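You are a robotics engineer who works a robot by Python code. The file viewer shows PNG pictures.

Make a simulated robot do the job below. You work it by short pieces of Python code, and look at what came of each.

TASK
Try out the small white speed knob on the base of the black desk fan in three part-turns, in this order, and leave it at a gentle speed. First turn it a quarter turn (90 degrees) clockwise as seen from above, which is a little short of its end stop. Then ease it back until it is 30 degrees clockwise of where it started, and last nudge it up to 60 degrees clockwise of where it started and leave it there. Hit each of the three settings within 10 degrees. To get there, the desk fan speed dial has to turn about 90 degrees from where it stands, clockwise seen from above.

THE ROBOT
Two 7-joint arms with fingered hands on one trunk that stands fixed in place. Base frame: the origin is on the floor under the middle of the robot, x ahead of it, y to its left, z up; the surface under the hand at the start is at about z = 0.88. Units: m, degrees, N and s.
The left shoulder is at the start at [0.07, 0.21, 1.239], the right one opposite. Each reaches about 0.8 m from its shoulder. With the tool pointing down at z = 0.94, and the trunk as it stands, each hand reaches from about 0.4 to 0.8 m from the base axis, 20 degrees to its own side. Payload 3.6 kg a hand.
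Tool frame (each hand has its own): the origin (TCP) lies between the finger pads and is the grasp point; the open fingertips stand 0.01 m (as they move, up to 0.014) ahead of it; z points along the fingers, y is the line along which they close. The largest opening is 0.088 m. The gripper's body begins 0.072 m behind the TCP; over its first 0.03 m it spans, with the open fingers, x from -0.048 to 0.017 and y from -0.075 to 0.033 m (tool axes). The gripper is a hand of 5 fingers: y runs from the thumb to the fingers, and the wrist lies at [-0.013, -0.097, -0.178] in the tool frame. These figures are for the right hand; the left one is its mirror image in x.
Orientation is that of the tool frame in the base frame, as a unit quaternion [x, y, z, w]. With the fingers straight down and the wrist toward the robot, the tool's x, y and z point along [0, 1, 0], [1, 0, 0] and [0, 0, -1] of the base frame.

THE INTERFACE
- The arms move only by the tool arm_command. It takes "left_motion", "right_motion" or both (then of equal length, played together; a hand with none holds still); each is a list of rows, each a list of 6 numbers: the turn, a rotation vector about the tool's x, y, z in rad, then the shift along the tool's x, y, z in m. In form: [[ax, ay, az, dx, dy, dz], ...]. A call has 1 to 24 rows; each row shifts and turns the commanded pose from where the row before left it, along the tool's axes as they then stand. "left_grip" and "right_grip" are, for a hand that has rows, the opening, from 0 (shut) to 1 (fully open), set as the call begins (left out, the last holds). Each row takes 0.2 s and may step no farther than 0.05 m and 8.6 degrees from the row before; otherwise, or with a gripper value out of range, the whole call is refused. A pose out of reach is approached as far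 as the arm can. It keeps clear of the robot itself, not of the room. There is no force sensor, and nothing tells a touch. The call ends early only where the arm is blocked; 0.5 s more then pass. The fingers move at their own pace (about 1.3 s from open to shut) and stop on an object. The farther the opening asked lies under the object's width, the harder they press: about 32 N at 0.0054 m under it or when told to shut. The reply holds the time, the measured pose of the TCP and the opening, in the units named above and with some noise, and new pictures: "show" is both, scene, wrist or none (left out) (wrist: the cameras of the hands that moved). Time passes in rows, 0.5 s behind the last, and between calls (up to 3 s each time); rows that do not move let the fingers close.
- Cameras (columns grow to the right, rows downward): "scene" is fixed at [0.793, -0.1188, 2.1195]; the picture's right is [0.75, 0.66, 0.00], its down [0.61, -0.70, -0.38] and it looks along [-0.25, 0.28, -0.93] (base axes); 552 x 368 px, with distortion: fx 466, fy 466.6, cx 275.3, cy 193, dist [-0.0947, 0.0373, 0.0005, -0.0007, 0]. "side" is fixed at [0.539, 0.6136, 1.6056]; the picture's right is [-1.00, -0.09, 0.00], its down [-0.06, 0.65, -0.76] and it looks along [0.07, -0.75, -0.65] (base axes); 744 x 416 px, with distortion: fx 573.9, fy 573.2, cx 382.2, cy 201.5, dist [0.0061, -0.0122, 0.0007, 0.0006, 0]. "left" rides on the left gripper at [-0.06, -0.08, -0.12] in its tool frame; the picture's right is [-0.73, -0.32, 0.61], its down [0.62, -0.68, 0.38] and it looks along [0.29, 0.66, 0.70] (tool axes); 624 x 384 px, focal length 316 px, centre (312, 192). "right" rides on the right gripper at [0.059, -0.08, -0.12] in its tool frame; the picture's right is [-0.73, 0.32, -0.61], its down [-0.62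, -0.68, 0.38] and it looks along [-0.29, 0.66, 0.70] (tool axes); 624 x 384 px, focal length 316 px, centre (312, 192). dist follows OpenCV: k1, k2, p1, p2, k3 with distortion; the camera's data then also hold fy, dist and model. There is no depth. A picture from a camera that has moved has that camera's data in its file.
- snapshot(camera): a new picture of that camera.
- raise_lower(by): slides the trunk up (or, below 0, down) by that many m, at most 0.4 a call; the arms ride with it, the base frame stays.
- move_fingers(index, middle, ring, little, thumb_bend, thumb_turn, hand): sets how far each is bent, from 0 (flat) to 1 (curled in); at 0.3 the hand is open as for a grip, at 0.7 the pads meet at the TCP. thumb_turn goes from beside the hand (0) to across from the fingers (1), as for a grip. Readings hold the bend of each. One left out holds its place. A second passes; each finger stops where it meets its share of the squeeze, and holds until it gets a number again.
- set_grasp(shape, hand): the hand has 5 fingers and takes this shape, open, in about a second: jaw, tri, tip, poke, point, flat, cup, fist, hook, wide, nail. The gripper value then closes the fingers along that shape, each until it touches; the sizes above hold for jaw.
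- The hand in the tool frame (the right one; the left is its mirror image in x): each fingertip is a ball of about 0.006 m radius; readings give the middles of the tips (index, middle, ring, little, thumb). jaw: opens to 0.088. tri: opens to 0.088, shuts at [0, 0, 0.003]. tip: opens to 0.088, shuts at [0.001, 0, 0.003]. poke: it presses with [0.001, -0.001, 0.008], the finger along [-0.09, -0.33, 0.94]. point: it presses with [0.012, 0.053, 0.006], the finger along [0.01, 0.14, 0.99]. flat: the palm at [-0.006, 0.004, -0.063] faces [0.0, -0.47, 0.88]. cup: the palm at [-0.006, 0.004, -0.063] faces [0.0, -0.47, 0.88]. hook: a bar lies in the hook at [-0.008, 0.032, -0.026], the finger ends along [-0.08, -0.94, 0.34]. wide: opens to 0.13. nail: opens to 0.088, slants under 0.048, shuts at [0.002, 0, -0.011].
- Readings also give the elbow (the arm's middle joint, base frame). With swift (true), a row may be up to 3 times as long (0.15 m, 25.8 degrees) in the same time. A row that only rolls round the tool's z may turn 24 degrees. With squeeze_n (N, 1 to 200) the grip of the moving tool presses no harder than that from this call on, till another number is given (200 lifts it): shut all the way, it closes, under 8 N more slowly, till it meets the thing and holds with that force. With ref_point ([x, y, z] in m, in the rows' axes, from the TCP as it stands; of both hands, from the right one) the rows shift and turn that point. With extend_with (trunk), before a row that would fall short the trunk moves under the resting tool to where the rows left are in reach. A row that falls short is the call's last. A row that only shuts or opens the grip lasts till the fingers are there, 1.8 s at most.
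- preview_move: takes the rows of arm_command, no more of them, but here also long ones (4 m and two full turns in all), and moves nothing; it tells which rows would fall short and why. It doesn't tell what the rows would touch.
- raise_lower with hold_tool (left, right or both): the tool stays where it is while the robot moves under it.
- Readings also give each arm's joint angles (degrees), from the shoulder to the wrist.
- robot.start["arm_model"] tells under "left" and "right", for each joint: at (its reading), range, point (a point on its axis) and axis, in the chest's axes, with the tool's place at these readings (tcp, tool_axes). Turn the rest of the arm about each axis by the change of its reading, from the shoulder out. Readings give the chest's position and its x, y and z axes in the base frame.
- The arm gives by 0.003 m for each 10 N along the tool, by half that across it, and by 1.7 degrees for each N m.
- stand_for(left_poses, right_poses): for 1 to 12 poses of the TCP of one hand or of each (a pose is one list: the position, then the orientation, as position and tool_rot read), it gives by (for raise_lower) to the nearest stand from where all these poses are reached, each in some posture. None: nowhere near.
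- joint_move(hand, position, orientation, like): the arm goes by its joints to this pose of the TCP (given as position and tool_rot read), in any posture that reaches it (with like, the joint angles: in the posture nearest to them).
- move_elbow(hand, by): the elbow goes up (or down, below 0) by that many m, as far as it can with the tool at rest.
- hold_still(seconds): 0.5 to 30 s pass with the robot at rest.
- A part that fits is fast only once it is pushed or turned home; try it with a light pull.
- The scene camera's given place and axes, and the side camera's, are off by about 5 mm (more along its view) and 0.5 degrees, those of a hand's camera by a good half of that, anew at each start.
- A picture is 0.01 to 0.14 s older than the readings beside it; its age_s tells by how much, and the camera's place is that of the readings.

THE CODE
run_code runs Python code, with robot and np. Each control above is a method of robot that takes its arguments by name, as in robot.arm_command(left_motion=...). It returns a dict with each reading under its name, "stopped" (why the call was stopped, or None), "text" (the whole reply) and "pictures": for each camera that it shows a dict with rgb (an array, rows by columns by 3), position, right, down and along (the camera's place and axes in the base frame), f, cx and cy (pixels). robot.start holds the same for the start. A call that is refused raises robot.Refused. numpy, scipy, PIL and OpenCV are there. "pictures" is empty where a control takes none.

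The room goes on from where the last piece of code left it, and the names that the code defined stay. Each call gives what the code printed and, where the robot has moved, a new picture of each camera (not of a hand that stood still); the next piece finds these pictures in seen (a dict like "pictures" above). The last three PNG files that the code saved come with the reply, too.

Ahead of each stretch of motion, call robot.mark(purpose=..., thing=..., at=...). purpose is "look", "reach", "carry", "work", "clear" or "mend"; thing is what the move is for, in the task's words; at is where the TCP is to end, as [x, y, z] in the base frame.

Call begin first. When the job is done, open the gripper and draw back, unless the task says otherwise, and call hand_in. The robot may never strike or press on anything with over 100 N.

Request:
begin()

```text
The code runs in /workdir/runs/start0.
time_s: 0.0
left_position: [0.4461, 0.2942, 1.2278]
left_tool_rot: [0.707, 0.707, 0.0, 0.0]
left_opening: 0.0875
left_shape: jaw
left_bend: [0.3, 0.3, 0.3, 0.3, 0.3, 0.97]
left_fingertips: [[-0.0054, 0.0492, 0.0018], [0.0082, 0.0504, 0.0026], [0.0222, 0.0502, 0.0007], [0.0362, 0.0485, -0.0164], [-0.0006, -0.0501, 0.0007]]
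left_joint angles: [-4.3, 117.7, 24.9, 123.1, 97.6, -62.7, 46.8]
left_elbow: [0.1074, 0.4746, 1.3932]
right_position: [0.5634, -0.076, 1.2395]
right_tool_rot: [0.708, 0.706, -0.001, 0.0]
right_opening: 0.0875
right_shape: jaw
right_bend: [0.3, 0.3, 0.3, 0.3, 0.3, 0.97]
right_fingertips: [[0.0046, 0.0491, 0.0016], [-0.009, 0.0491, 0.003], [-0.0235, 0.0493, 0.0003], [-0.0358, 0.0483, -0.0154], [0.0005, -0.0503, 0.0009]]
right_joint angles: [134.9, 25.6, -117.9, 94.4, -84.3, 65.2, -114.2]
right_elbow: [0.2813, -0.3205, 1.4302]
trunk travel left (down, up): [-0.775, 0.165]
chest position: [0.0026, 0.001, 1.2389]
chest axes: [[1.0, -0.0002, -0.0024], [0.0002, 1.0, -0.0008], [0.0024, 0.0008, 1.0]]
at 0 s; pictures: scene, right, left, side
```

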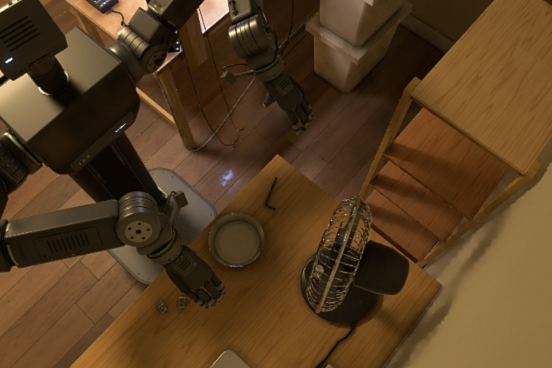

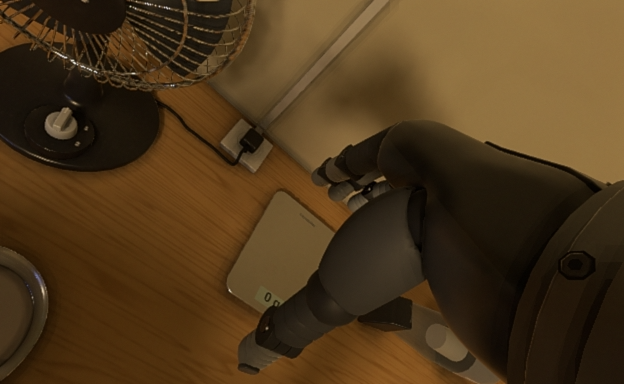

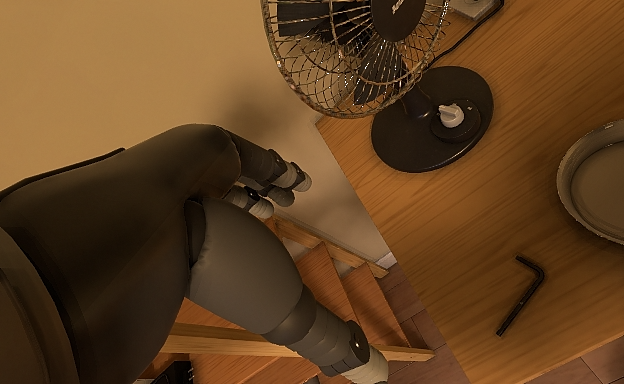

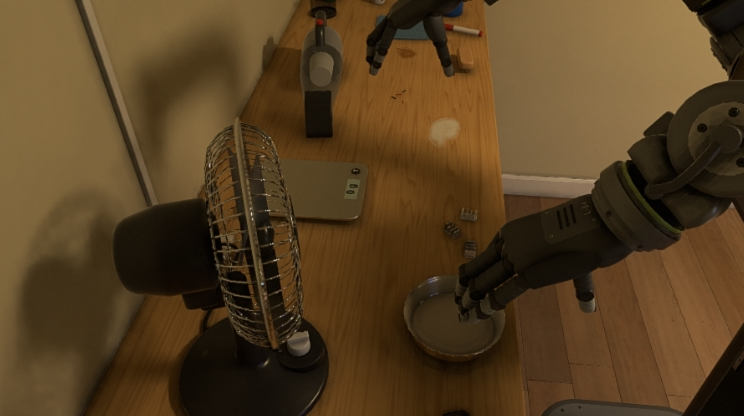

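```python
from PIL import Image
import cv2, json
S=robot.start
print(S.keys())
for k,p in S['pictures'].items():
    print(k,{a:(b if a!='rgb' else b.shape) for a,b in p.items()})
print(S['arm_model'])
def crop(p,c,r,name,s=8,g=1.0):
    im=p['rgb']; x,y=c
    a=Image.fromarray(im).crop((x-r,y-r,x+r,y+r)).resize((2*r*s,2*r*s),Image.BICUBIC)
    if g!=1: a=Image.fromarray((255*(np.array(a)/255.)**g).astype(np.uint8))
    a.save(name)
P=S['pictures']
crop(P['right'],(61,125),50,'r.png',8,0.7)
crop(P['left'],(451,115),50,'l.png',8,0.7)
crop(P['side'],(299,345),50,'s.png',8,0.7)
```

```text
dict_keys(['stopped', 'text', 'time_s', 'left_position', 'left_tool_rot', 'left_opening', 'left_shape', 'left_bend', 'left_fingertips', 'left_joint angles', 'left_elbow', 'right_position', 'right_tool_rot', 'right_opening', 'right_shape', 'right_bend', 'right_fingertips', 'right_joint angles', 'right_elbow', 'trunk travel left (down, up)', 'chest position', 'chest axes', 'pictures', 'arm_model'])
scene {'position': array([ 0.793 , -0.1188,  2.1195]), 'right': array([0.7543, 0.6566, 0.    ]), 'down': array([ 0.6086, -0.6992, -0.3752]), 'along': array([-0.2464,  0.283 , -0.9269]), 'f': 466.0, 'cx': 275.3, 'cy': 193.0, 'fy': 466.6, 'dist': array([-0.0947,  0.0373,  0.0005, -0.0007,  0.    ]), 'model': 'radial', 'age_s': 0.076, 'rgb': (368, 552, 3)}
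right {'position': array([ 0.484 , -0.0161,  1.359 ]), 'right': array([ 0.3219, -0.727 ,  0.6065]), 'down': array([-0.6819, -0.6224, -0.3842]), 'along': array([ 0.6569, -0.2898, -0.6961]), 'f': 315.5, 'cx': 312.0, 'cy': 192.0, 'age_s': 0.038, 'rgb': (384, 624, 3)}
left {'position': array([0.3661, 0.2343, 1.3485]), 'right': array([-0.3226, -0.7272, -0.6059]), 'down': array([-0.6811,  0.6228, -0.3849]), 'along': array([ 0.6572,  0.2885, -0.6962]), 'f': 315.5, 'cx': 312.0, 'cy': 192.0, 'age_s': 0.042, 'rgb': (384, 624, 3)}
side {'position': array([0.539 , 0.6136, 1.6056]), 'right': array([-0.9962, -0.0875,  0.    ]), 'down': array([-0.0573,  0.6518, -0.7562]), 'along': array([ 0.0662, -0.7533, -0.6543]), 'f': 573.9, 'cx': 382.2, 'cy': 201.5, 'fy': 573.2, 'dist': array([ 0.0061, -0.0122,  0.0007,  0.0006,  0.    ]), 'model': 'radial', 'age_s': 0.079, 'rgb': (416, 744, 3)}
{'left': {'at': [-4.28, 117.72, 24.86, 123.12, 97.57, -62.68, 46.82], 'range': [[-66.0, 170.0], [-23.0, 147.0], [-147.0, 147.0], [2.0, 144.0], [-164.0, 164.0], [-81.0, 81.0], [-172.0, 172.0]], 'point': [[0.0671, 0.1413, 0.0004], [0.0671, 0.2092, 0.0005], [0.0702, 0.2907, 0.0432], [0.1045, 0.475, 0.1519], [0.1912, 0.4331, 0.1683], [0.3421, 0.3049, 0.1687], [0.3754, 0.3049, 0.1249]], 'axis': [[0.0, -1.0, -0.0008], [0.9974, 0.0001, -0.0722], [-0.0336, -0.8849, -0.4647], [0.3613, 0.4227, -0.8311], [-0.7621, 0.6475, -0.0019], [-0.5802, -0.6843, -0.4417], [-0.605, -0.001, 0.7962]], 'slides': [False, False, False, False, False, False, False], 'tcp': [0.4397, 0.2925, -0.0088], 'tool_axes': [[-0.0005, 1.0, 0.0008], [1.0, 0.0005, 0.004], [0.004, 0.0008, -1.0]]}, 'right': {'at': [134.9, 25.65, -117.9, 94.44, -84.28, 65.19, -114.19], 'range': [[-66.0, 170.0], [-23.0, 147.0], [-147.0, 147.0], [2.0, 144.0], [-164.0, 164.0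], [-81.0, 81.0], [-172.0, 172.0]], 'point': [[0.0671, -0.1434, 0.0002], [0.0671, -0.2113, 0.0001], [0.1257, -0.2512, 0.0588], [0.28, -0.3211, 0.194], [0.3511, -0.2547, 0.2022], [0.4601, -0.0908, 0.1808], [0.4933, -0.0907, 0.137]], 'axis': [[0.0, -1.0, -0.0008], [0.7076, 0.0006, -0.7066], [0.637, -0.4333, 0.6375], [-0.4823, 0.4211, 0.7681], [0.5502, 0.8279, -0.1085], [-0.7263, 0.4105, -0.5513], [0.6048, 0.0005, -0.7964]], 'slides': [False, False, False, False, False, False, False], 'tcp': [0.5576, -0.078, 0.0033], 'tool_axes': [[0.0003, 1.0, 0.0008], [1.0, -0.0003, 0.0037], [0.0037, 0.0008, -1.0]]}}
at 0 s; pictures: r.png, l.png, s.png
```

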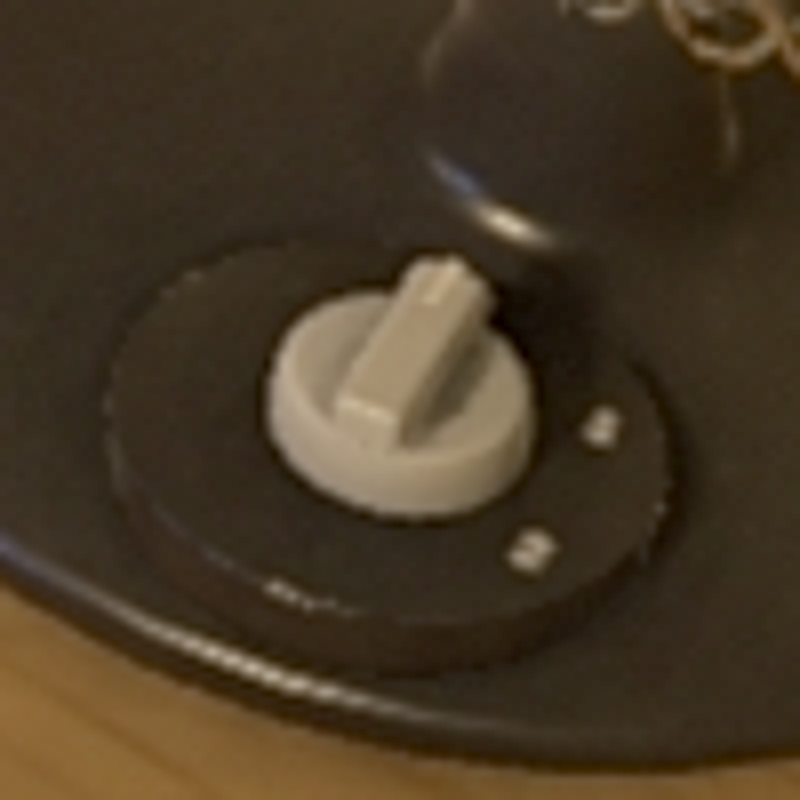

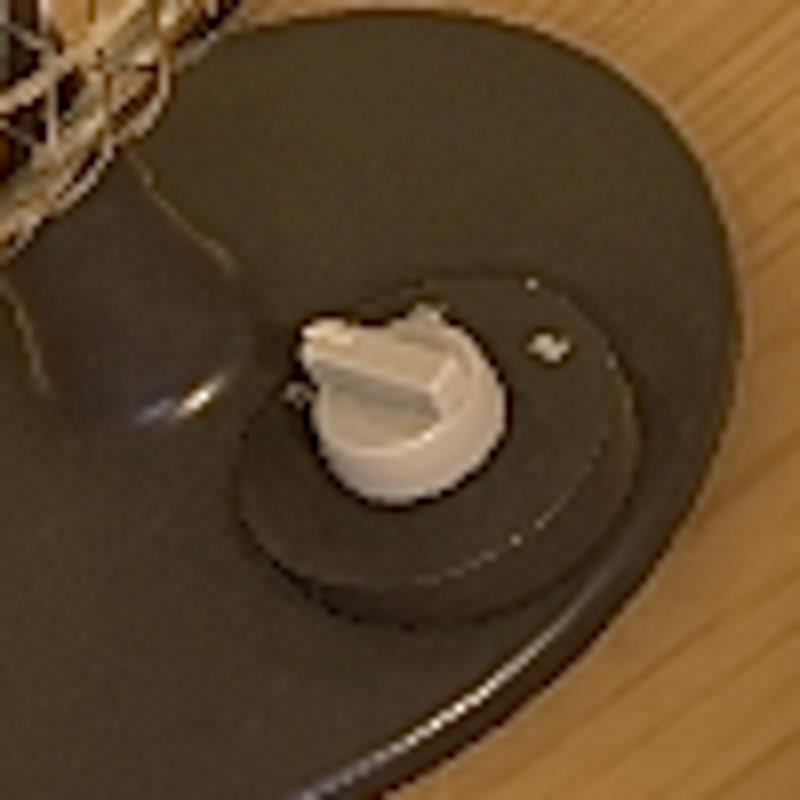

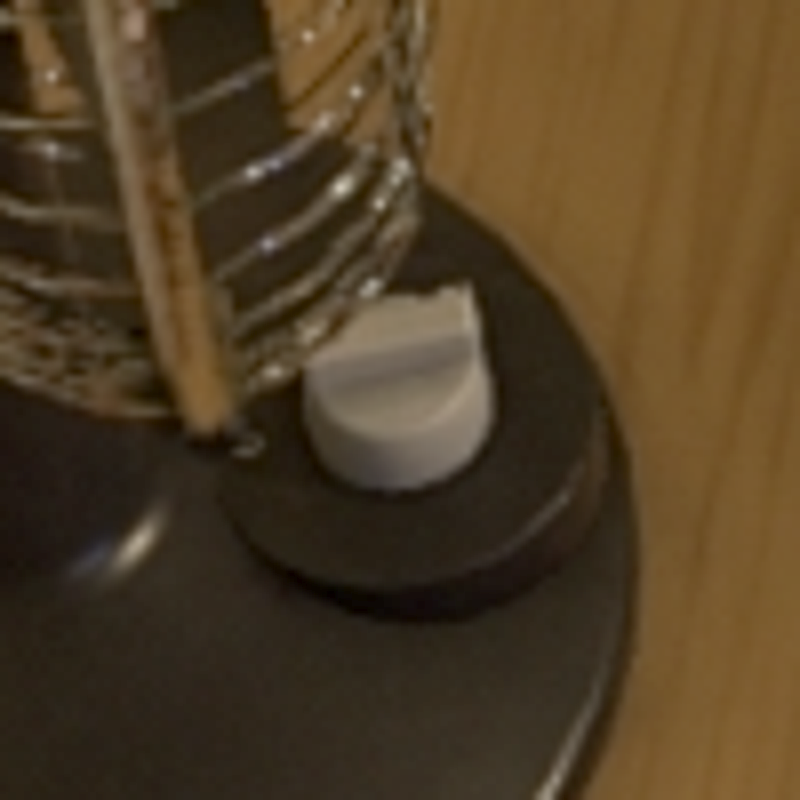

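```python
from scipy.spatial.transform import Rotation as Rot
from scipy.optimize import least_squares
from PIL import ImageDraw
np.set_printoptions(precision=4,suppress=True)
def KD(p):
    return np.array([[p['f'],0,p['cx']],[0,p.get('fy',p['f']),p['cy']],[0,0,1.]]), np.array(p.get('dist',np.zeros(5)),float)
def Rm(p): return np.array([p['right'],p['down'],p['along']])
def proj(p,X):
    X=np.atleast_2d(np.array(X,float)); K,D=KD(p)
    c=(X-p['position'])@Rm(p).T
    return cv2.projectPoints(c,np.zeros(3),np.zeros(3),K,D)[0].reshape(-1,2)
def ray(p,uv):
    K,D=KD(p); n=cv2.undistortPoints(np.array([[uv]],float),K,D)[0,0]
    d=Rm(p).T@np.array([n[0],n[1],1]); return d/np.linalg.norm(d)
def tri(obs):
    A=np.zeros((3,3));b=np.zeros(3)
    for p,uv in obs:
        d=ray(p,uv);M=np.eye(3)-np.outer(d,d);A+=M;b+=M@p['position']
    X=np.linalg.solve(A,b)
    return X,[ (proj(p,X)[0]-uv).round(1) for p,uv in obs]
def onz(p,uv,z):
    d=ray(p,uv); return p['position']+d*(z-p['position'][2])/d[2]
def cu(c,uv,r=50,s=8): return np.array([c[0]-r+uv[0]/s-.5,c[1]-r+uv[1]/s-.5])
cr,cl,cs=(61,125),(451,115),(299,345)
print('disc top centre',tri([(P['right'],cu(cr,(403,383))),(P['left'],cu(cl,(400,385))),(P['side'],cu(cs,(398,375)))]))
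print('bar near end top',tri([(P['right'],cu(cr,(367,405))),(P['left'],cu(cl,(446,368)))]))
print('bar far end top',tri([(P['right'],cu(cr,(440,265))),(P['left'],cu(cl,(312,335)))]))
print('2',tri([(P['right'],cu(cr,(532,551))),(P['left'],cu(cl,(548,347)))]))
print('1',tri([(P['right'],cu(cr,(602,427))),(P['left'],cu(cl,(427,315)))]))
for k in P:
    im=P[k]['rgb']; a=(255*(im/255.)**0.7).astype(np.uint8)
    Image.fromarray(a).resize((im.shape[1]*2,im.shape[0]*2),Image.BICUBIC).save(f'full_{k}.png')
crop(P['scene'],(345,265),85,'sc.png',6,0.7)
crop(P['side'],(235,270),150,'sd.png',4,0.7)
crop(P['left'],(380,100),130,'lf.png',4,0.7)
```

```text
disc top centre (array([0.6967, 0.1471, 0.9346]), [array([0.9, 1.7]), array([-2.1,  0.5]), array([ 0.6, -0.7])])
bar near end top (array([0.681 , 0.1416, 0.9508]), [array([-0.7,  1.9]), array([-1.6, -0.7])])
bar far end top (array([0.7059, 0.1522, 0.9521]), [array([-0.5,  1.6]), array([-1.3, -0.6])])
2 (array([0.6901, 0.1214, 0.9245]), [array([-0.6,  1.7]), array([-1.4, -0.6])])
1 (array([0.7144, 0.1303, 0.9248]), [array([-0.6,  1.6]), array([-1.4, -0.6])])
at 0 s; pictures: sc.png, sd.png, lf.png
```

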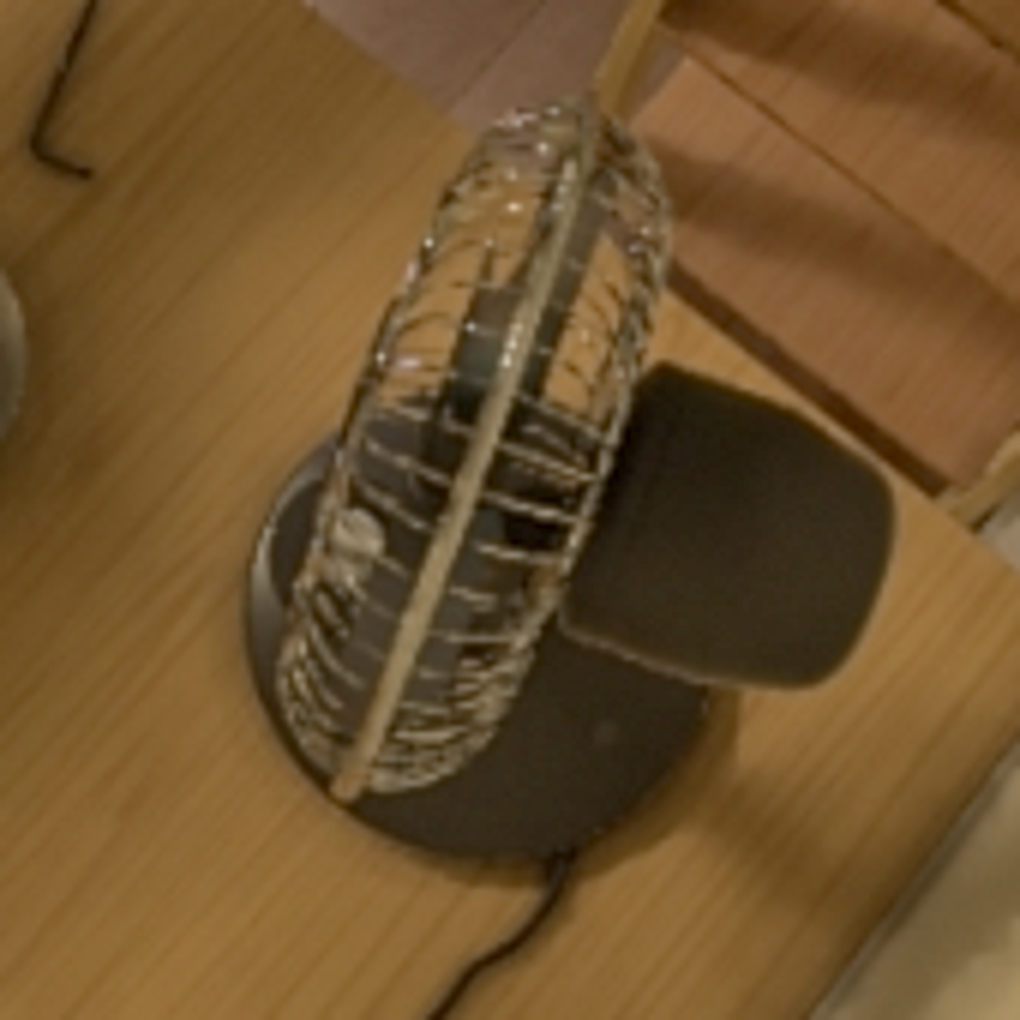

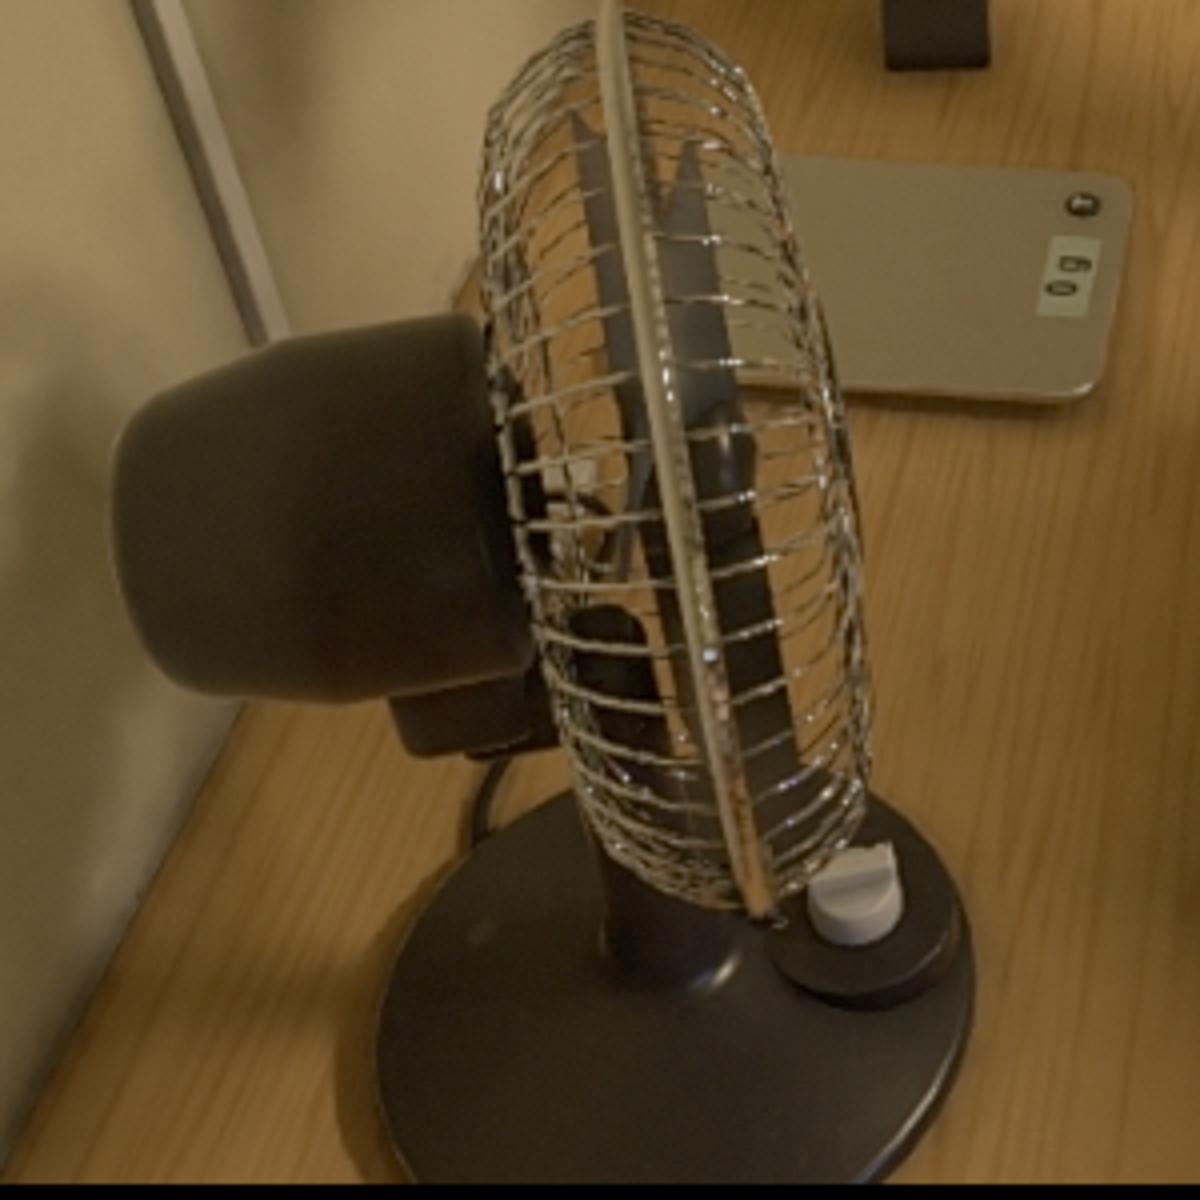

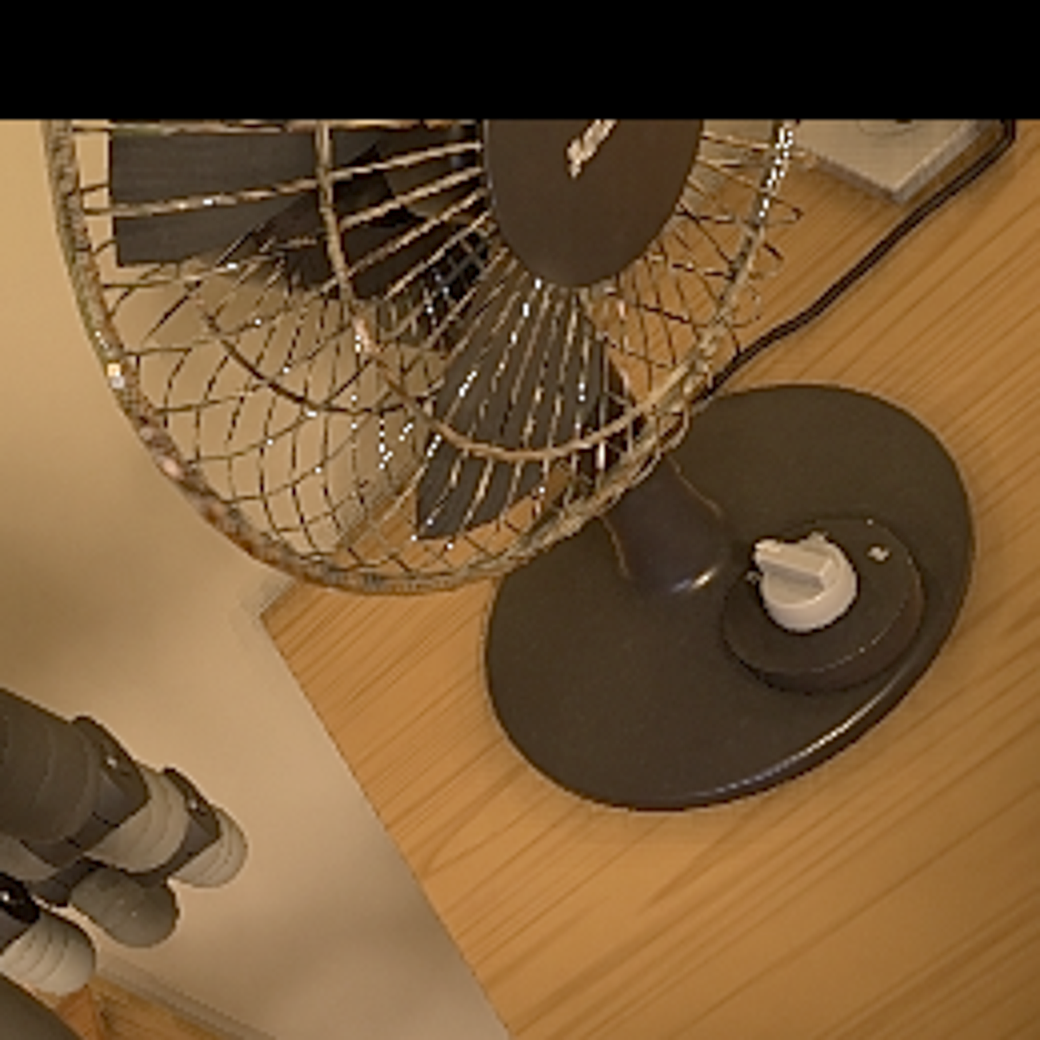

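```python
im=P['right']['rgb']
a=(255*(im[:200,:300]/255.)**0.6).astype(np.uint8)
Image.fromarray(a).resize((1200,800),Image.BICUBIC).save('rf.png')
im=P['side']['rgb']
a=(255*(im[200:416,250:620]/255.)**0.6).astype(np.uint8)
Image.fromarray(a).resize((1110,648),Image.BICUBIC).save('sh.png')
im=P['scene']['rgb']
a=(255*(im/255.)**0.6).astype(np.uint8)
Image.fromarray(a).resize((1104,736),Image.BICUBIC).save('scf.png')
```

```text
at 0 s; pictures: rf.png, sh.png, scf.png
```

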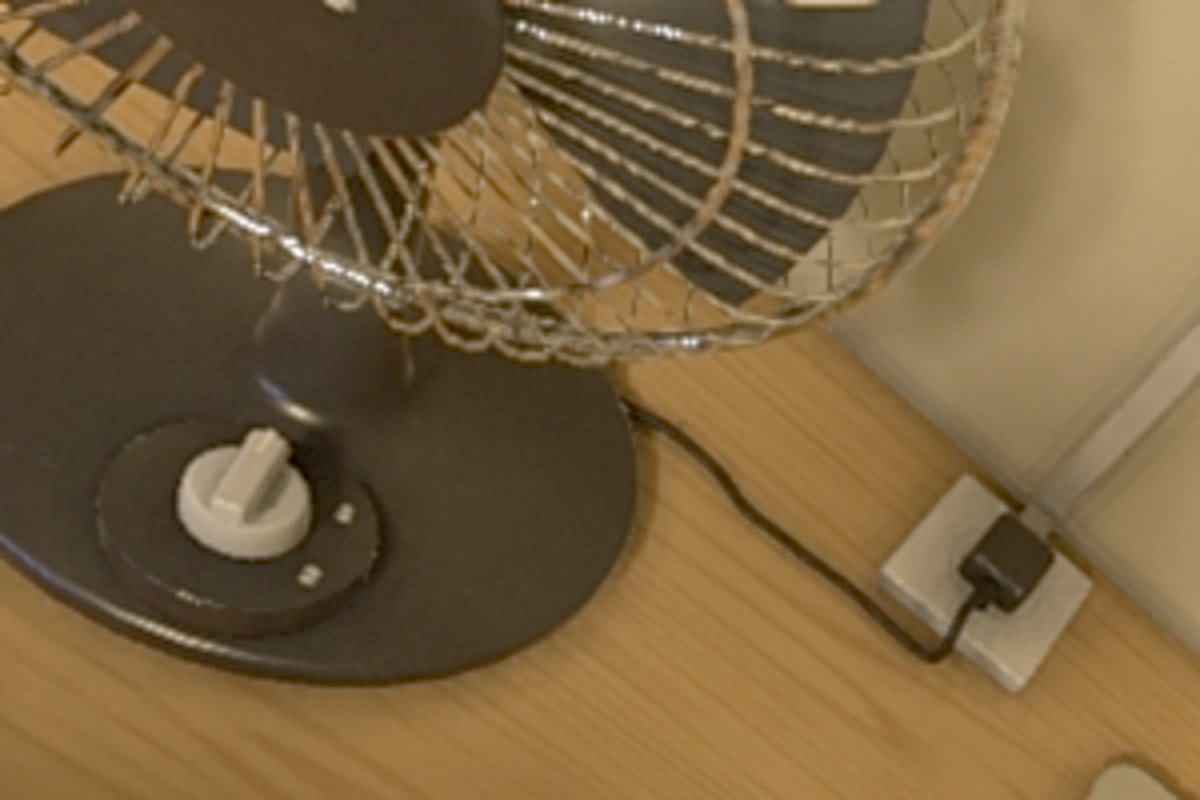

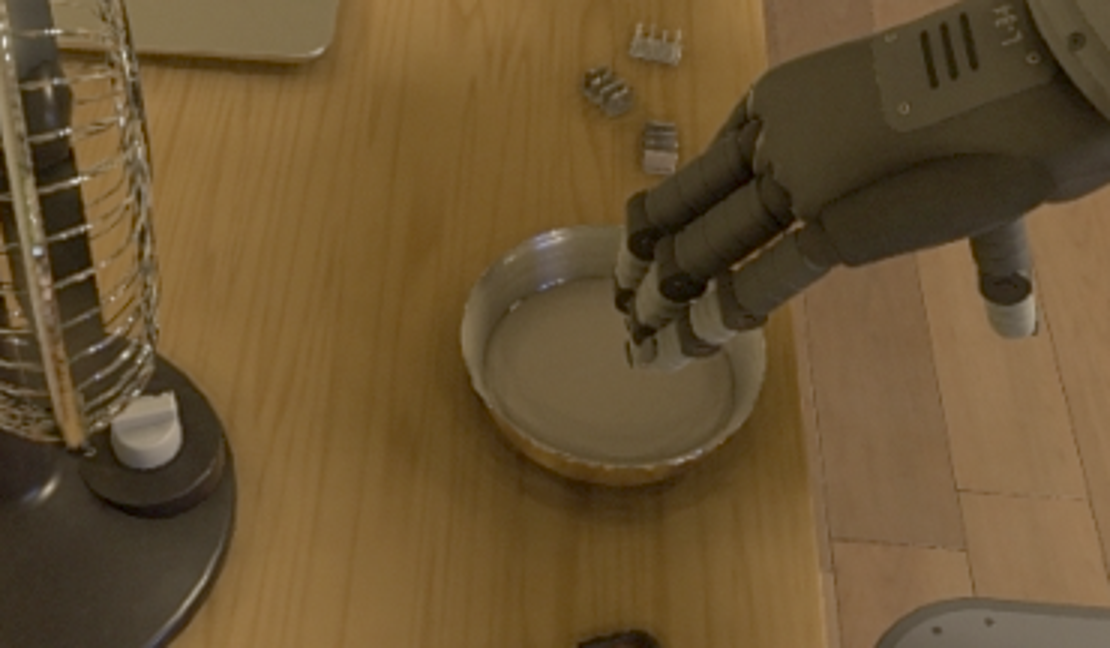

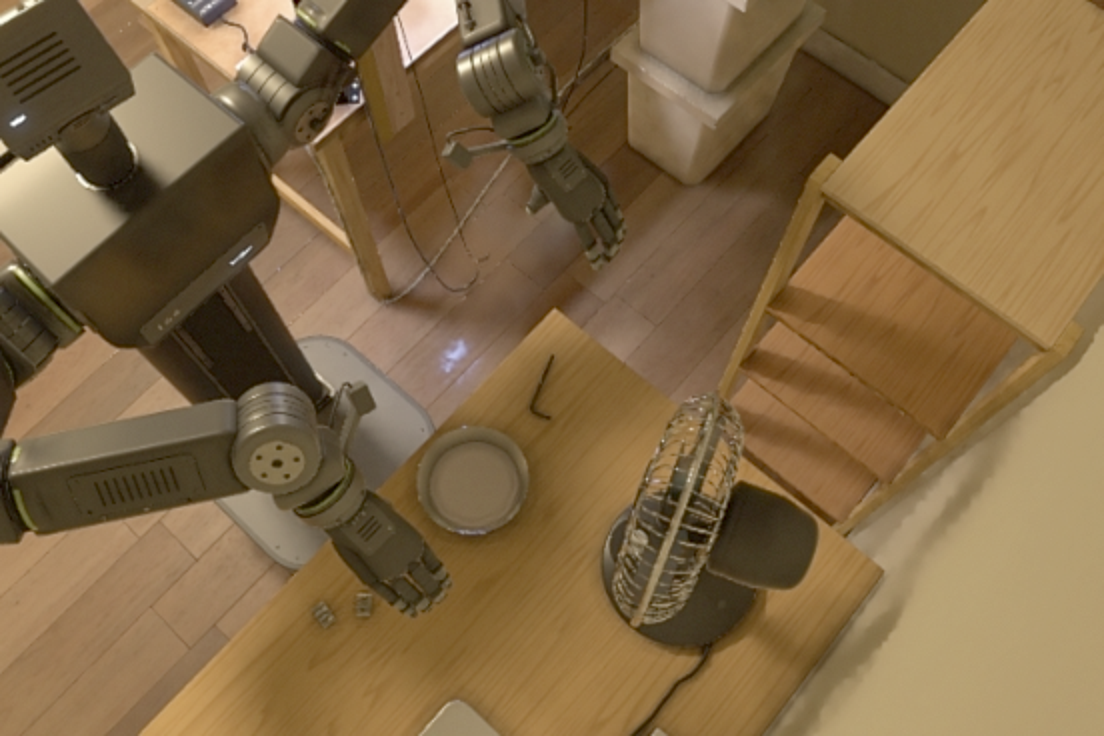

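```python
def cvt(pts,x0,y0,s): return np.array([[x0+u/s-.5,y0+v/s-.5] for u,v in pts])
rim={'scene':cvt([(592,115),(560,240),(510,370),(465,500),(420,620),(380,720),(343,792)],260,180,6),
 'side':cvt([(610,5),(625,170),(655,350),(690,540),(720,720),(745,850),(762,912)],85,120,4),
 'left':cvt([(58,130),(75,250),(115,375),(175,470),(260,550),(380,583),(480,572),(600,500),(715,345),(765,220),(787,130)],250,-30,4),
 'right':cvt([(1010,10),(995,110),(945,210),(860,290),(760,330),(690,343),(540,335),(380,288),(240,218),(100,125),(10,58)],0,0,4)}
def circ(C,n,R,N=720):
    n=np.array(n,float);n/=np.linalg.norm(n); a=np.cross(n,[0,0,1.]) if abs(n[2])<.9 else np.cross(n,[0,1.,0]);a/=np.linalg.norm(a);b=np.cross(n,a)
    t=np.linspace(0,2*np.pi,N);return np.array(C)+R*(np.outer(np.cos(t),a)+np.outer(np.sin(t),b))
def dcurve(q,pts):
    A=q[:-1];B=q[1:];d=B-A
    out=[]
    for p in pts:
        t=np.clip(((p-A)*d).sum(1)/((d*d).sum(1)+1e-12),0,1); out.append(np.min(np.linalg.norm(A+t[:,None]*d-p,axis=1)))
    return np.array(out)
def nv(az,el): return np.array([np.cos(el)*np.cos(az),np.cos(el)*np.sin(az),np.sin(el)])
def res(x): 
    X=circ(x[:3],nv(x[3],x[4]),x[5]); return np.concatenate([dcurve(proj(P[k],X),v) for k,v in rim.items()])
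r=least_squares(res,[.72,.16,1.14,0.4,0,.12],x_scale=[.01,.01,.01,.1,.1,.01]);print(r.x,np.degrees(r.x[3:5]),np.abs(r.fun).round(1))
RC=r.x[:3];RN=nv(*r.x[3:5]);RR=r.x[5]
def fitring(obs,x0):
    def res(x):
        X=circ(RC-RN*x[0],RN,x[1]); return np.concatenate([dcurve(proj(P[k],X),v) for k,v in obs.items()])
    r=least_squares(res,x0,x_scale=.01);return r.x,r.fun.round(1)
print('front ring',fitring({'left':cvt([(322,130),(335,250),(365,340),(430,425),(520,457),(600,440),(690,385)],250,-30,4),'right':cvt([(737,10),(742,100),(720,195),(650,262),(540,293),(430,290)],0,0,4)},[.03,.08]))
print('badge',fitring({'left':cvt([(485,130),(495,210),(530,270),(575,287),(640,255),(685,190),(702,130)],250,-30,4),'right':cvt([(505,10),(500,70),(460,122),(390,137),(290,108),(200,65),(130,10)],0,0,4)},[.04,.04]))
def fith(obs,x0):
    def res(x):
        X=circ(x[:3],[0,0,1],x[3]); return np.concatenate([dcurve(proj(P[k],X),v) for k,v in obs.items()])
    r=least_squares(res,x0,x_scale=.01);return r.x,r.fun.round(1)
print('pan',fith({'scene':cvt([(418,480),(472,427),(528,480),(475,533),(435,440),(512,520)],0,0,2),'side':cvt([(462,335),(520,247),(590,226),(765,360),(720,435),(620,470),(520,432)],250,200,3),'left':np.array([(557,180),(575,142),(610,122),(575,217),(610,240)]),'right':np.array([(0,246),(30,262),(48,300),(38,345),(10,378)])},[.5,.1,.92,.07]))
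print('plinth',fith({'right':cvt([(110,420),(170,290),(260,243),(660,400),(660,510),(550,595),(400,622),(280,590),(150,510)],11,75,8),'left':cvt([(240,480),(300,565),(390,587),(515,540),(610,430),(590,320),(490,272)],401,65,8)},[.7,.15,.92,.035]))
print('base',fith({'left':cvt([(485,660),(530,760),(660,810),(830,760),(940,650),(975,540),(930,430),(810,385)],250,-30,4),'right':cvt([(0,555),(150,645),(350,685),(540,635),(637,490),(610,370),(0,210),(130,172)],0,0,4)},[.75,.17,.89,.1]))
print('hexkey end', tri([(P['scene'],(276,177.5)),(P['left'],(499,333))]))
```

```text
[ 0.7272  0.1577  1.1434  0.3517 -0.0005  0.1301] [20.1514 -0.0264] [1.2 1.7 0.6 0.7 0.6 0.3 0.4 5.6 1.4 2.6 2.3 2.2 0.7 1.8 0.1 0.1 0.3 0.6
 0.5 1.7 0.1 2.  3.7 4.4 4.8 1.2 0.5 1.2 1.6 1.9 1.2 0.3 0.2 0.3 1.  0.6]
front ring (array([0.0402, 0.0815]), array([1.3, 0.4, 0. , 0.2, 0.3, 1.1, 5.5, 0.5, 0.5, 0.5, 2.1, 1.9, 0.2]))
badge (array([0.0458, 0.0372]), array([0.6, 0.5, 1.2, 1.1, 0.3, 2.1, 2.6, 2.7, 0.3, 1.7, 1.6, 2. , 0.2,
       1.3]))
pan (array([0.4807, 0.0686, 0.9215, 0.0742]), array([3. , 2. , 2.6, 2.2, 0.7, 1.5, 0.1, 0.4, 0.4, 0.6, 1.2, 0.8, 0.8,
       3.2, 1.9, 1.1, 1.5, 1.9, 2.9, 2.3, 0.8, 0.4, 0.2]))
plinth (array([0.6955, 0.1469, 0.9248, 0.0343]), array([0.7, 0.1, 1.2, 1.2, 0.1, 1.9, 0.9, 1.4, 0.5, 2. , 0.3, 1.6, 2.1,
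       2.7, 0.8, 0.5]))
base (array([0.7548, 0.1694, 0.8977, 0.1044]), array([0.7, 1.4, 1.4, 3.2, 2.9, 2. , 0.4, 0.1, 2.3, 1.7, 1.2, 2.4, 0.9,
       2.2, 0.1, 0.5]))
hexkey end (array([0.4307, 0.2916, 0.8807]), [array([-2. ,  0.8]), array([-5.8, -0.2])])
at 0 s; pictures: none, as the robot has not moved
```

```python
def pose(r,h='left'): return np.array(r[h+'_position']),Rot.from_quat(r[h+'_tool_rot']).as_matrix()
pL,RL=pose(S); pR,RR_=pose(S,'right')
def overlay(p,box,s,pts=(),lines=(),name='o.png',g=0.6):
    x0,y0,x1,y1=box
    a=(255*(p['rgb']/255.)**g).astype(np.uint8)
    im=Image.fromarray(a).crop(box).resize(((x1-x0)*s,(y1-y0)*s),Image.BICUBIC); d=ImageDraw.Draw(im)
    f=lambda X:(proj(p,X)+.5-[x0,y0])*s
    for X,c in lines: d.line([tuple(q) for q in f(X)],fill=c,width=1)
    for X,c in pts:
        for q in f(X): d.ellipse([q[0]-2,q[1]-2,q[0]+2,q[1]+2],fill=c)
    im.save(name)
T=lambda X,p=pL,R=RL: np.array(X)@R.T+p
print('cam box left in scene -> tool',[(RL.T@(onz(P['scene'],(u/2,v/2),1.35)-pL)) for u,v in [(443,150),(455,140),(472,155),(460,168)]])
print('cam box right in scene -> tool',[(RR_.T@(onz(P['scene'],(u/2,v/2),1.36)-pR)) for u,v in [(348,388),(365,382),(375,405),(358,415)]])
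lines=[]
for z in np.arange(0,-0.2,-0.02): lines.append((T([[0,-0.14,z],[0,0.08,z]]),'cyan'))
for y in np.arange(-0.14,0.081,0.02): lines.append((T([[0,y,0],[0,y,-0.18]]),'cyan' if abs(y)>1e-6 else 'red'))
overlay(P['side'],(430,60,744,340),4,[(T(S['left_fingertips']),'red'),(T([[-0.06,-0.08,-0.12],[0.013,-0.097,-0.178]]),'yellow')],lines,'o1.png')
overlay(P['scene'],(200,0,340,150),7,[(T(S['left_fingertips']),'red'),(T([[-0.06,-0.08,-0.12],[0.013,-0.097,-0.178]]),'yellow')],[],'o2.png')
lines=[]
for z in np.arange(0,-0.2,-0.02): lines.append((T([[0,-0.14,z],[0,0.08,z]],pR,RR_),'cyan'))
for y in np.arange(-0.14,0.081,0.02): lines.append((T([[0,y,0],[0,y,-0.18]],pR,RR_),'cyan' if abs(y)>1e-6 else 'red'))
overlay(P['side'],(340,0,520,100),6,[(T(S['right_fingertips'],pR,RR_),'red')],lines,'o3.png')
```

```text
cam box left in scene -> tool [array([-0.0568, -0.1059, -0.1222]), array([-0.0401, -0.1052, -0.1222]), array([-0.0423, -0.0797, -0.1222]), array([-0.0614, -0.0781, -0.1222])]
cam box right in scene -> tool [array([ 0.0699, -0.1062, -0.1204]), array([ 0.0838, -0.0989, -0.1205]), array([ 0.0744, -0.0768, -0.1205]), array([ 0.058 , -0.0814, -0.1205])]
at 0 s; pictures: o1.png, o2.png, o3.png
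```

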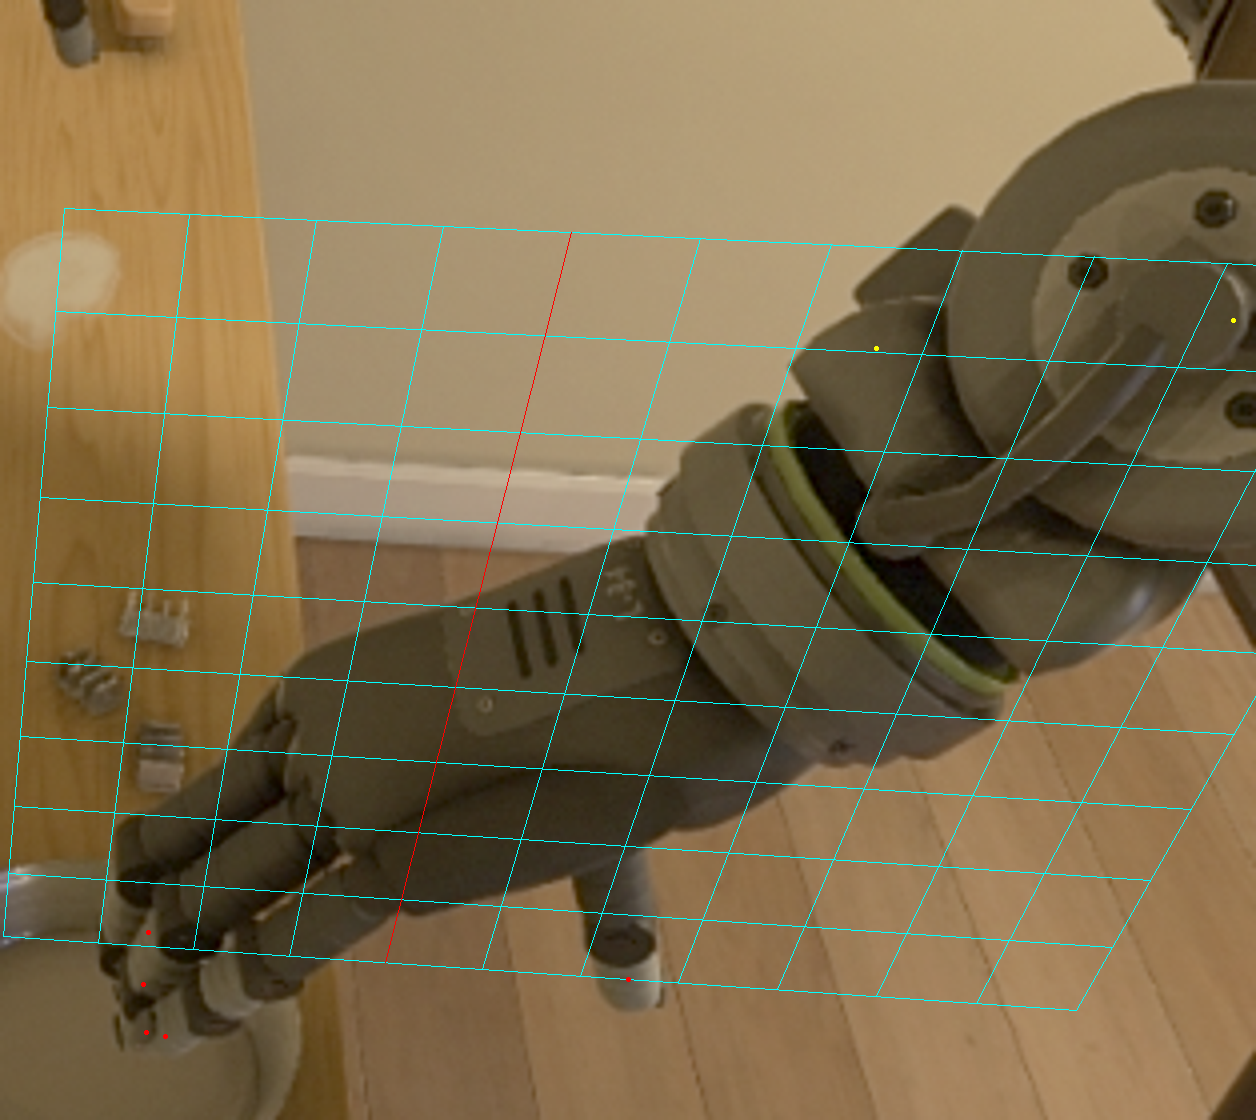

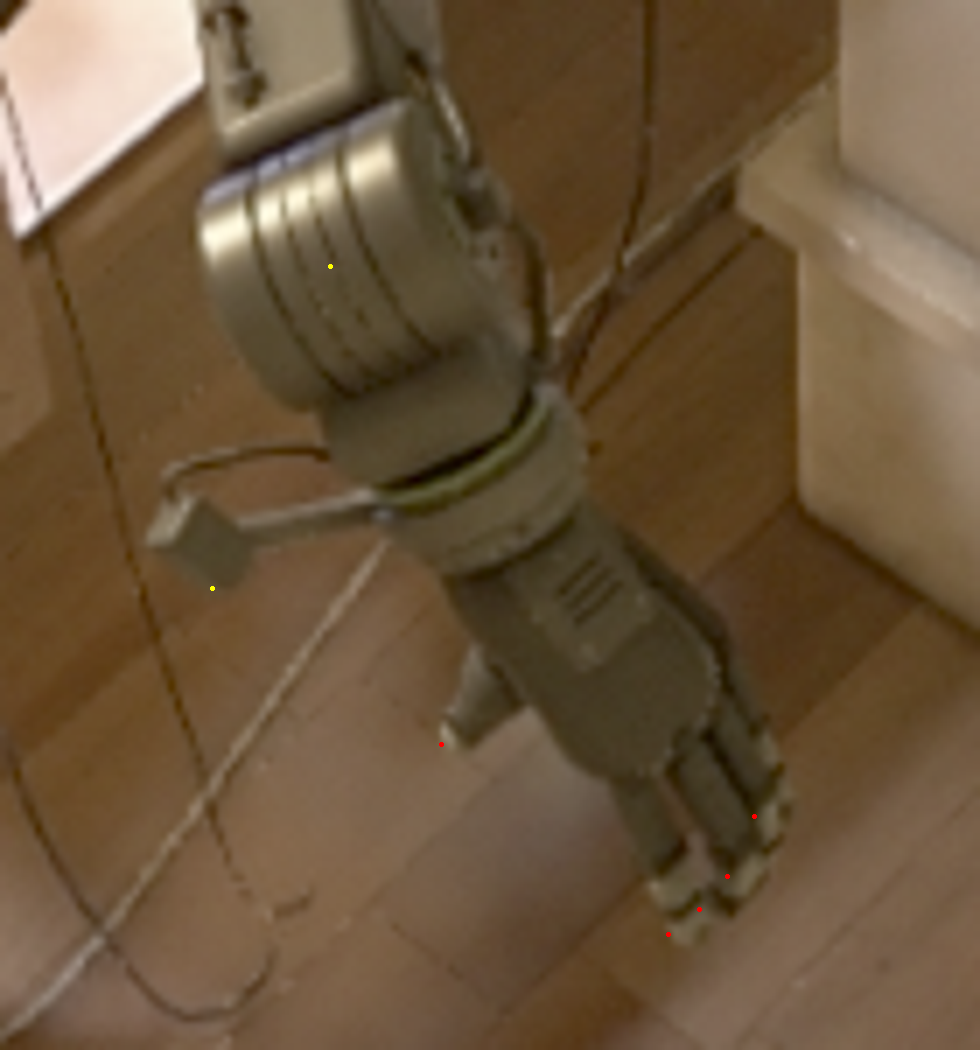

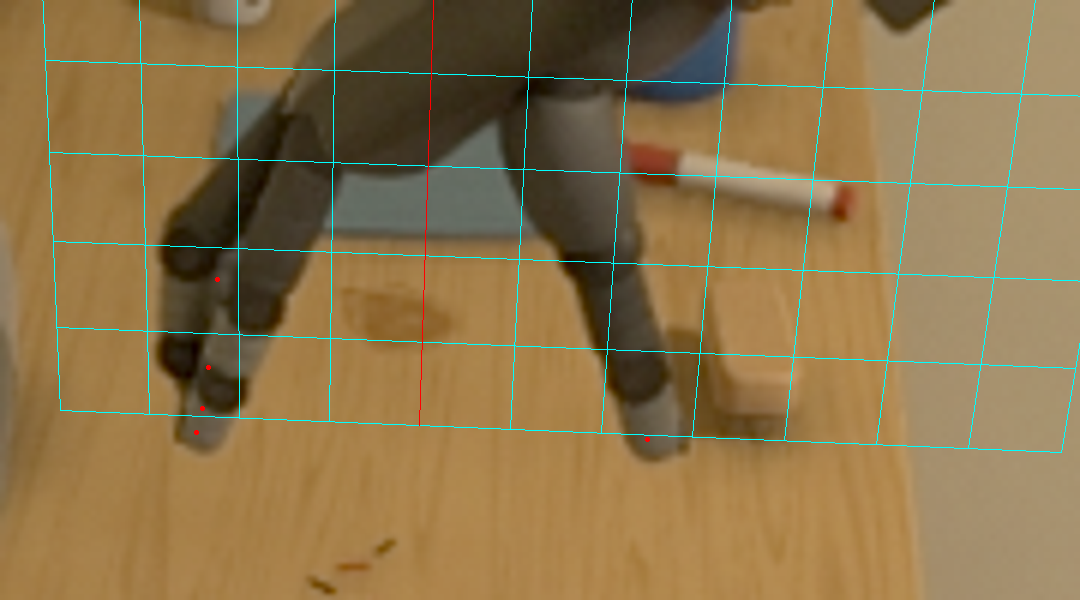

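```python
K0=np.array([0.6953,0.147,0.944]); AZ=21.0
def hand_spheres(w=0.0):
    s=[]
    def seg(a,b,r,n=5,nm=''):
        for t in np.linspace(0,1,n): s.append((*(np.array(a)*(1-t)+np.array(b)*t),r,nm))
    for xk,xt,zt in [(-0.009,-0.005,0.003),(0.008,0.009,0.003),(0.024,0.023,0),(0.039,0.036,-0.012)]:
        kn=(xk,0.022,-0.066); pip=(xk,0.034+w*.4,-0.027+zt*.5); tip=(xt,0.010+w,zt)
        seg(kn,pip,0.009,nm='prox'); seg(pip,tip,0.007,nm='dist%.3f'%xt)
        seg((xk,0.021,-0.074),(xk*.7+.004,-0.04,-0.108),0.012,nm='back')
    seg((0,-0.03,-0.07),(0,-0.03-w*.3,-0.035),0.014,nm='thumb');seg((0,-0.03-w*.3,-0.035),(0,-0.011-w,0.003),0.007,nm='thumbtip')
    s.append((0.013,-0.056,-0.124,0.037,'flange'));s.append((0.013,-0.097,-0.178,0.055,'wrist'))
    s.append((-0.064,-0.09,-0.13,0.021,'cam'));s.append((-0.068,-0.108,-0.145,0.01,'cable'))
    seg((-0.064,-0.09,-0.13),(-0.02,-0.065,-0.13),0.007,nm='bracket')
    return np.array([q[:4] for q in s],float),[q[4] for q in s]
prof=np.array([(0.048,0),(0.047,0.037),(0.042,0.0815),(0.037,0.10),(0.027,0.118),(0.012,0.129),(0.003,0.133),(-0.003,0.133),(-0.03,0.115),(-0.04,0.08)])
profd=np.concatenate([np.linspace(prof[i],prof[i+1],12) for i in range(len(prof)-1)])
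from matplotlib.path import Path
poly=Path(np.vstack([prof,[(-0.04,0)]]))
def cage_d(X):
    v=X-RC; a=-(v@RN); r=np.linalg.norm(v+np.outer(a,RN),axis=1); q=np.c_[a,r]
    d=np.linalg.norm(q[:,None]-profd[None],axis=2).min(1); return np.where(poly.contains_points(q),-d,d)
def Rgrip(al,be,turn=0,az=None):
    az=AZ if az is None else az
    y=nv(np.radians(az+90),0); z=np.array([0,0,-1.]); R0=np.c_[np.cross(y,z),y,z]
    # alpha: wrist toward +x ; beta: wrist toward -y
    R=R0@Rot.from_euler('x',-be,degrees=True).as_matrix()@Rot.from_euler('y',-al,degrees=True).as_matrix()
    return Rot.from_euler('z',-turn,degrees=True).as_matrix()@R
H,HN=hand_spheres()
print(Rgrip(30,0)@[0,0,-1],Rgrip(0,30)@[0,0,-1])
for be in [0,5,10,15,20,25]:
    for al in [30,35,40,45,50,55]:
        out=[]
        for t in [0,30,60,90]:
            X=H[:,:3]@Rgrip(al,be,t).T+K0; d=cage_d(X)-H[:,3]; i=d.argmin(); out.append('%5.1f %-7s'%(d[i]*1000,HN[i]))
        low=X[:,2]-H[:,3]; i=low.argmin()
        print(be,al,out,'low %.3f %s'%(low[i],HN[i]), (Rgrip(al,be,0)@[0.013,-0.097,-0.178]+K0).round(3))
```

```text
Traceback (most recent call last):
  File "code6", line 18, in <module>
    from matplotlib.path import Path
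ModuleNotFoundError: No module named 'matplotlib'
at 0 s; pictures: none, as the robot has not moved
```

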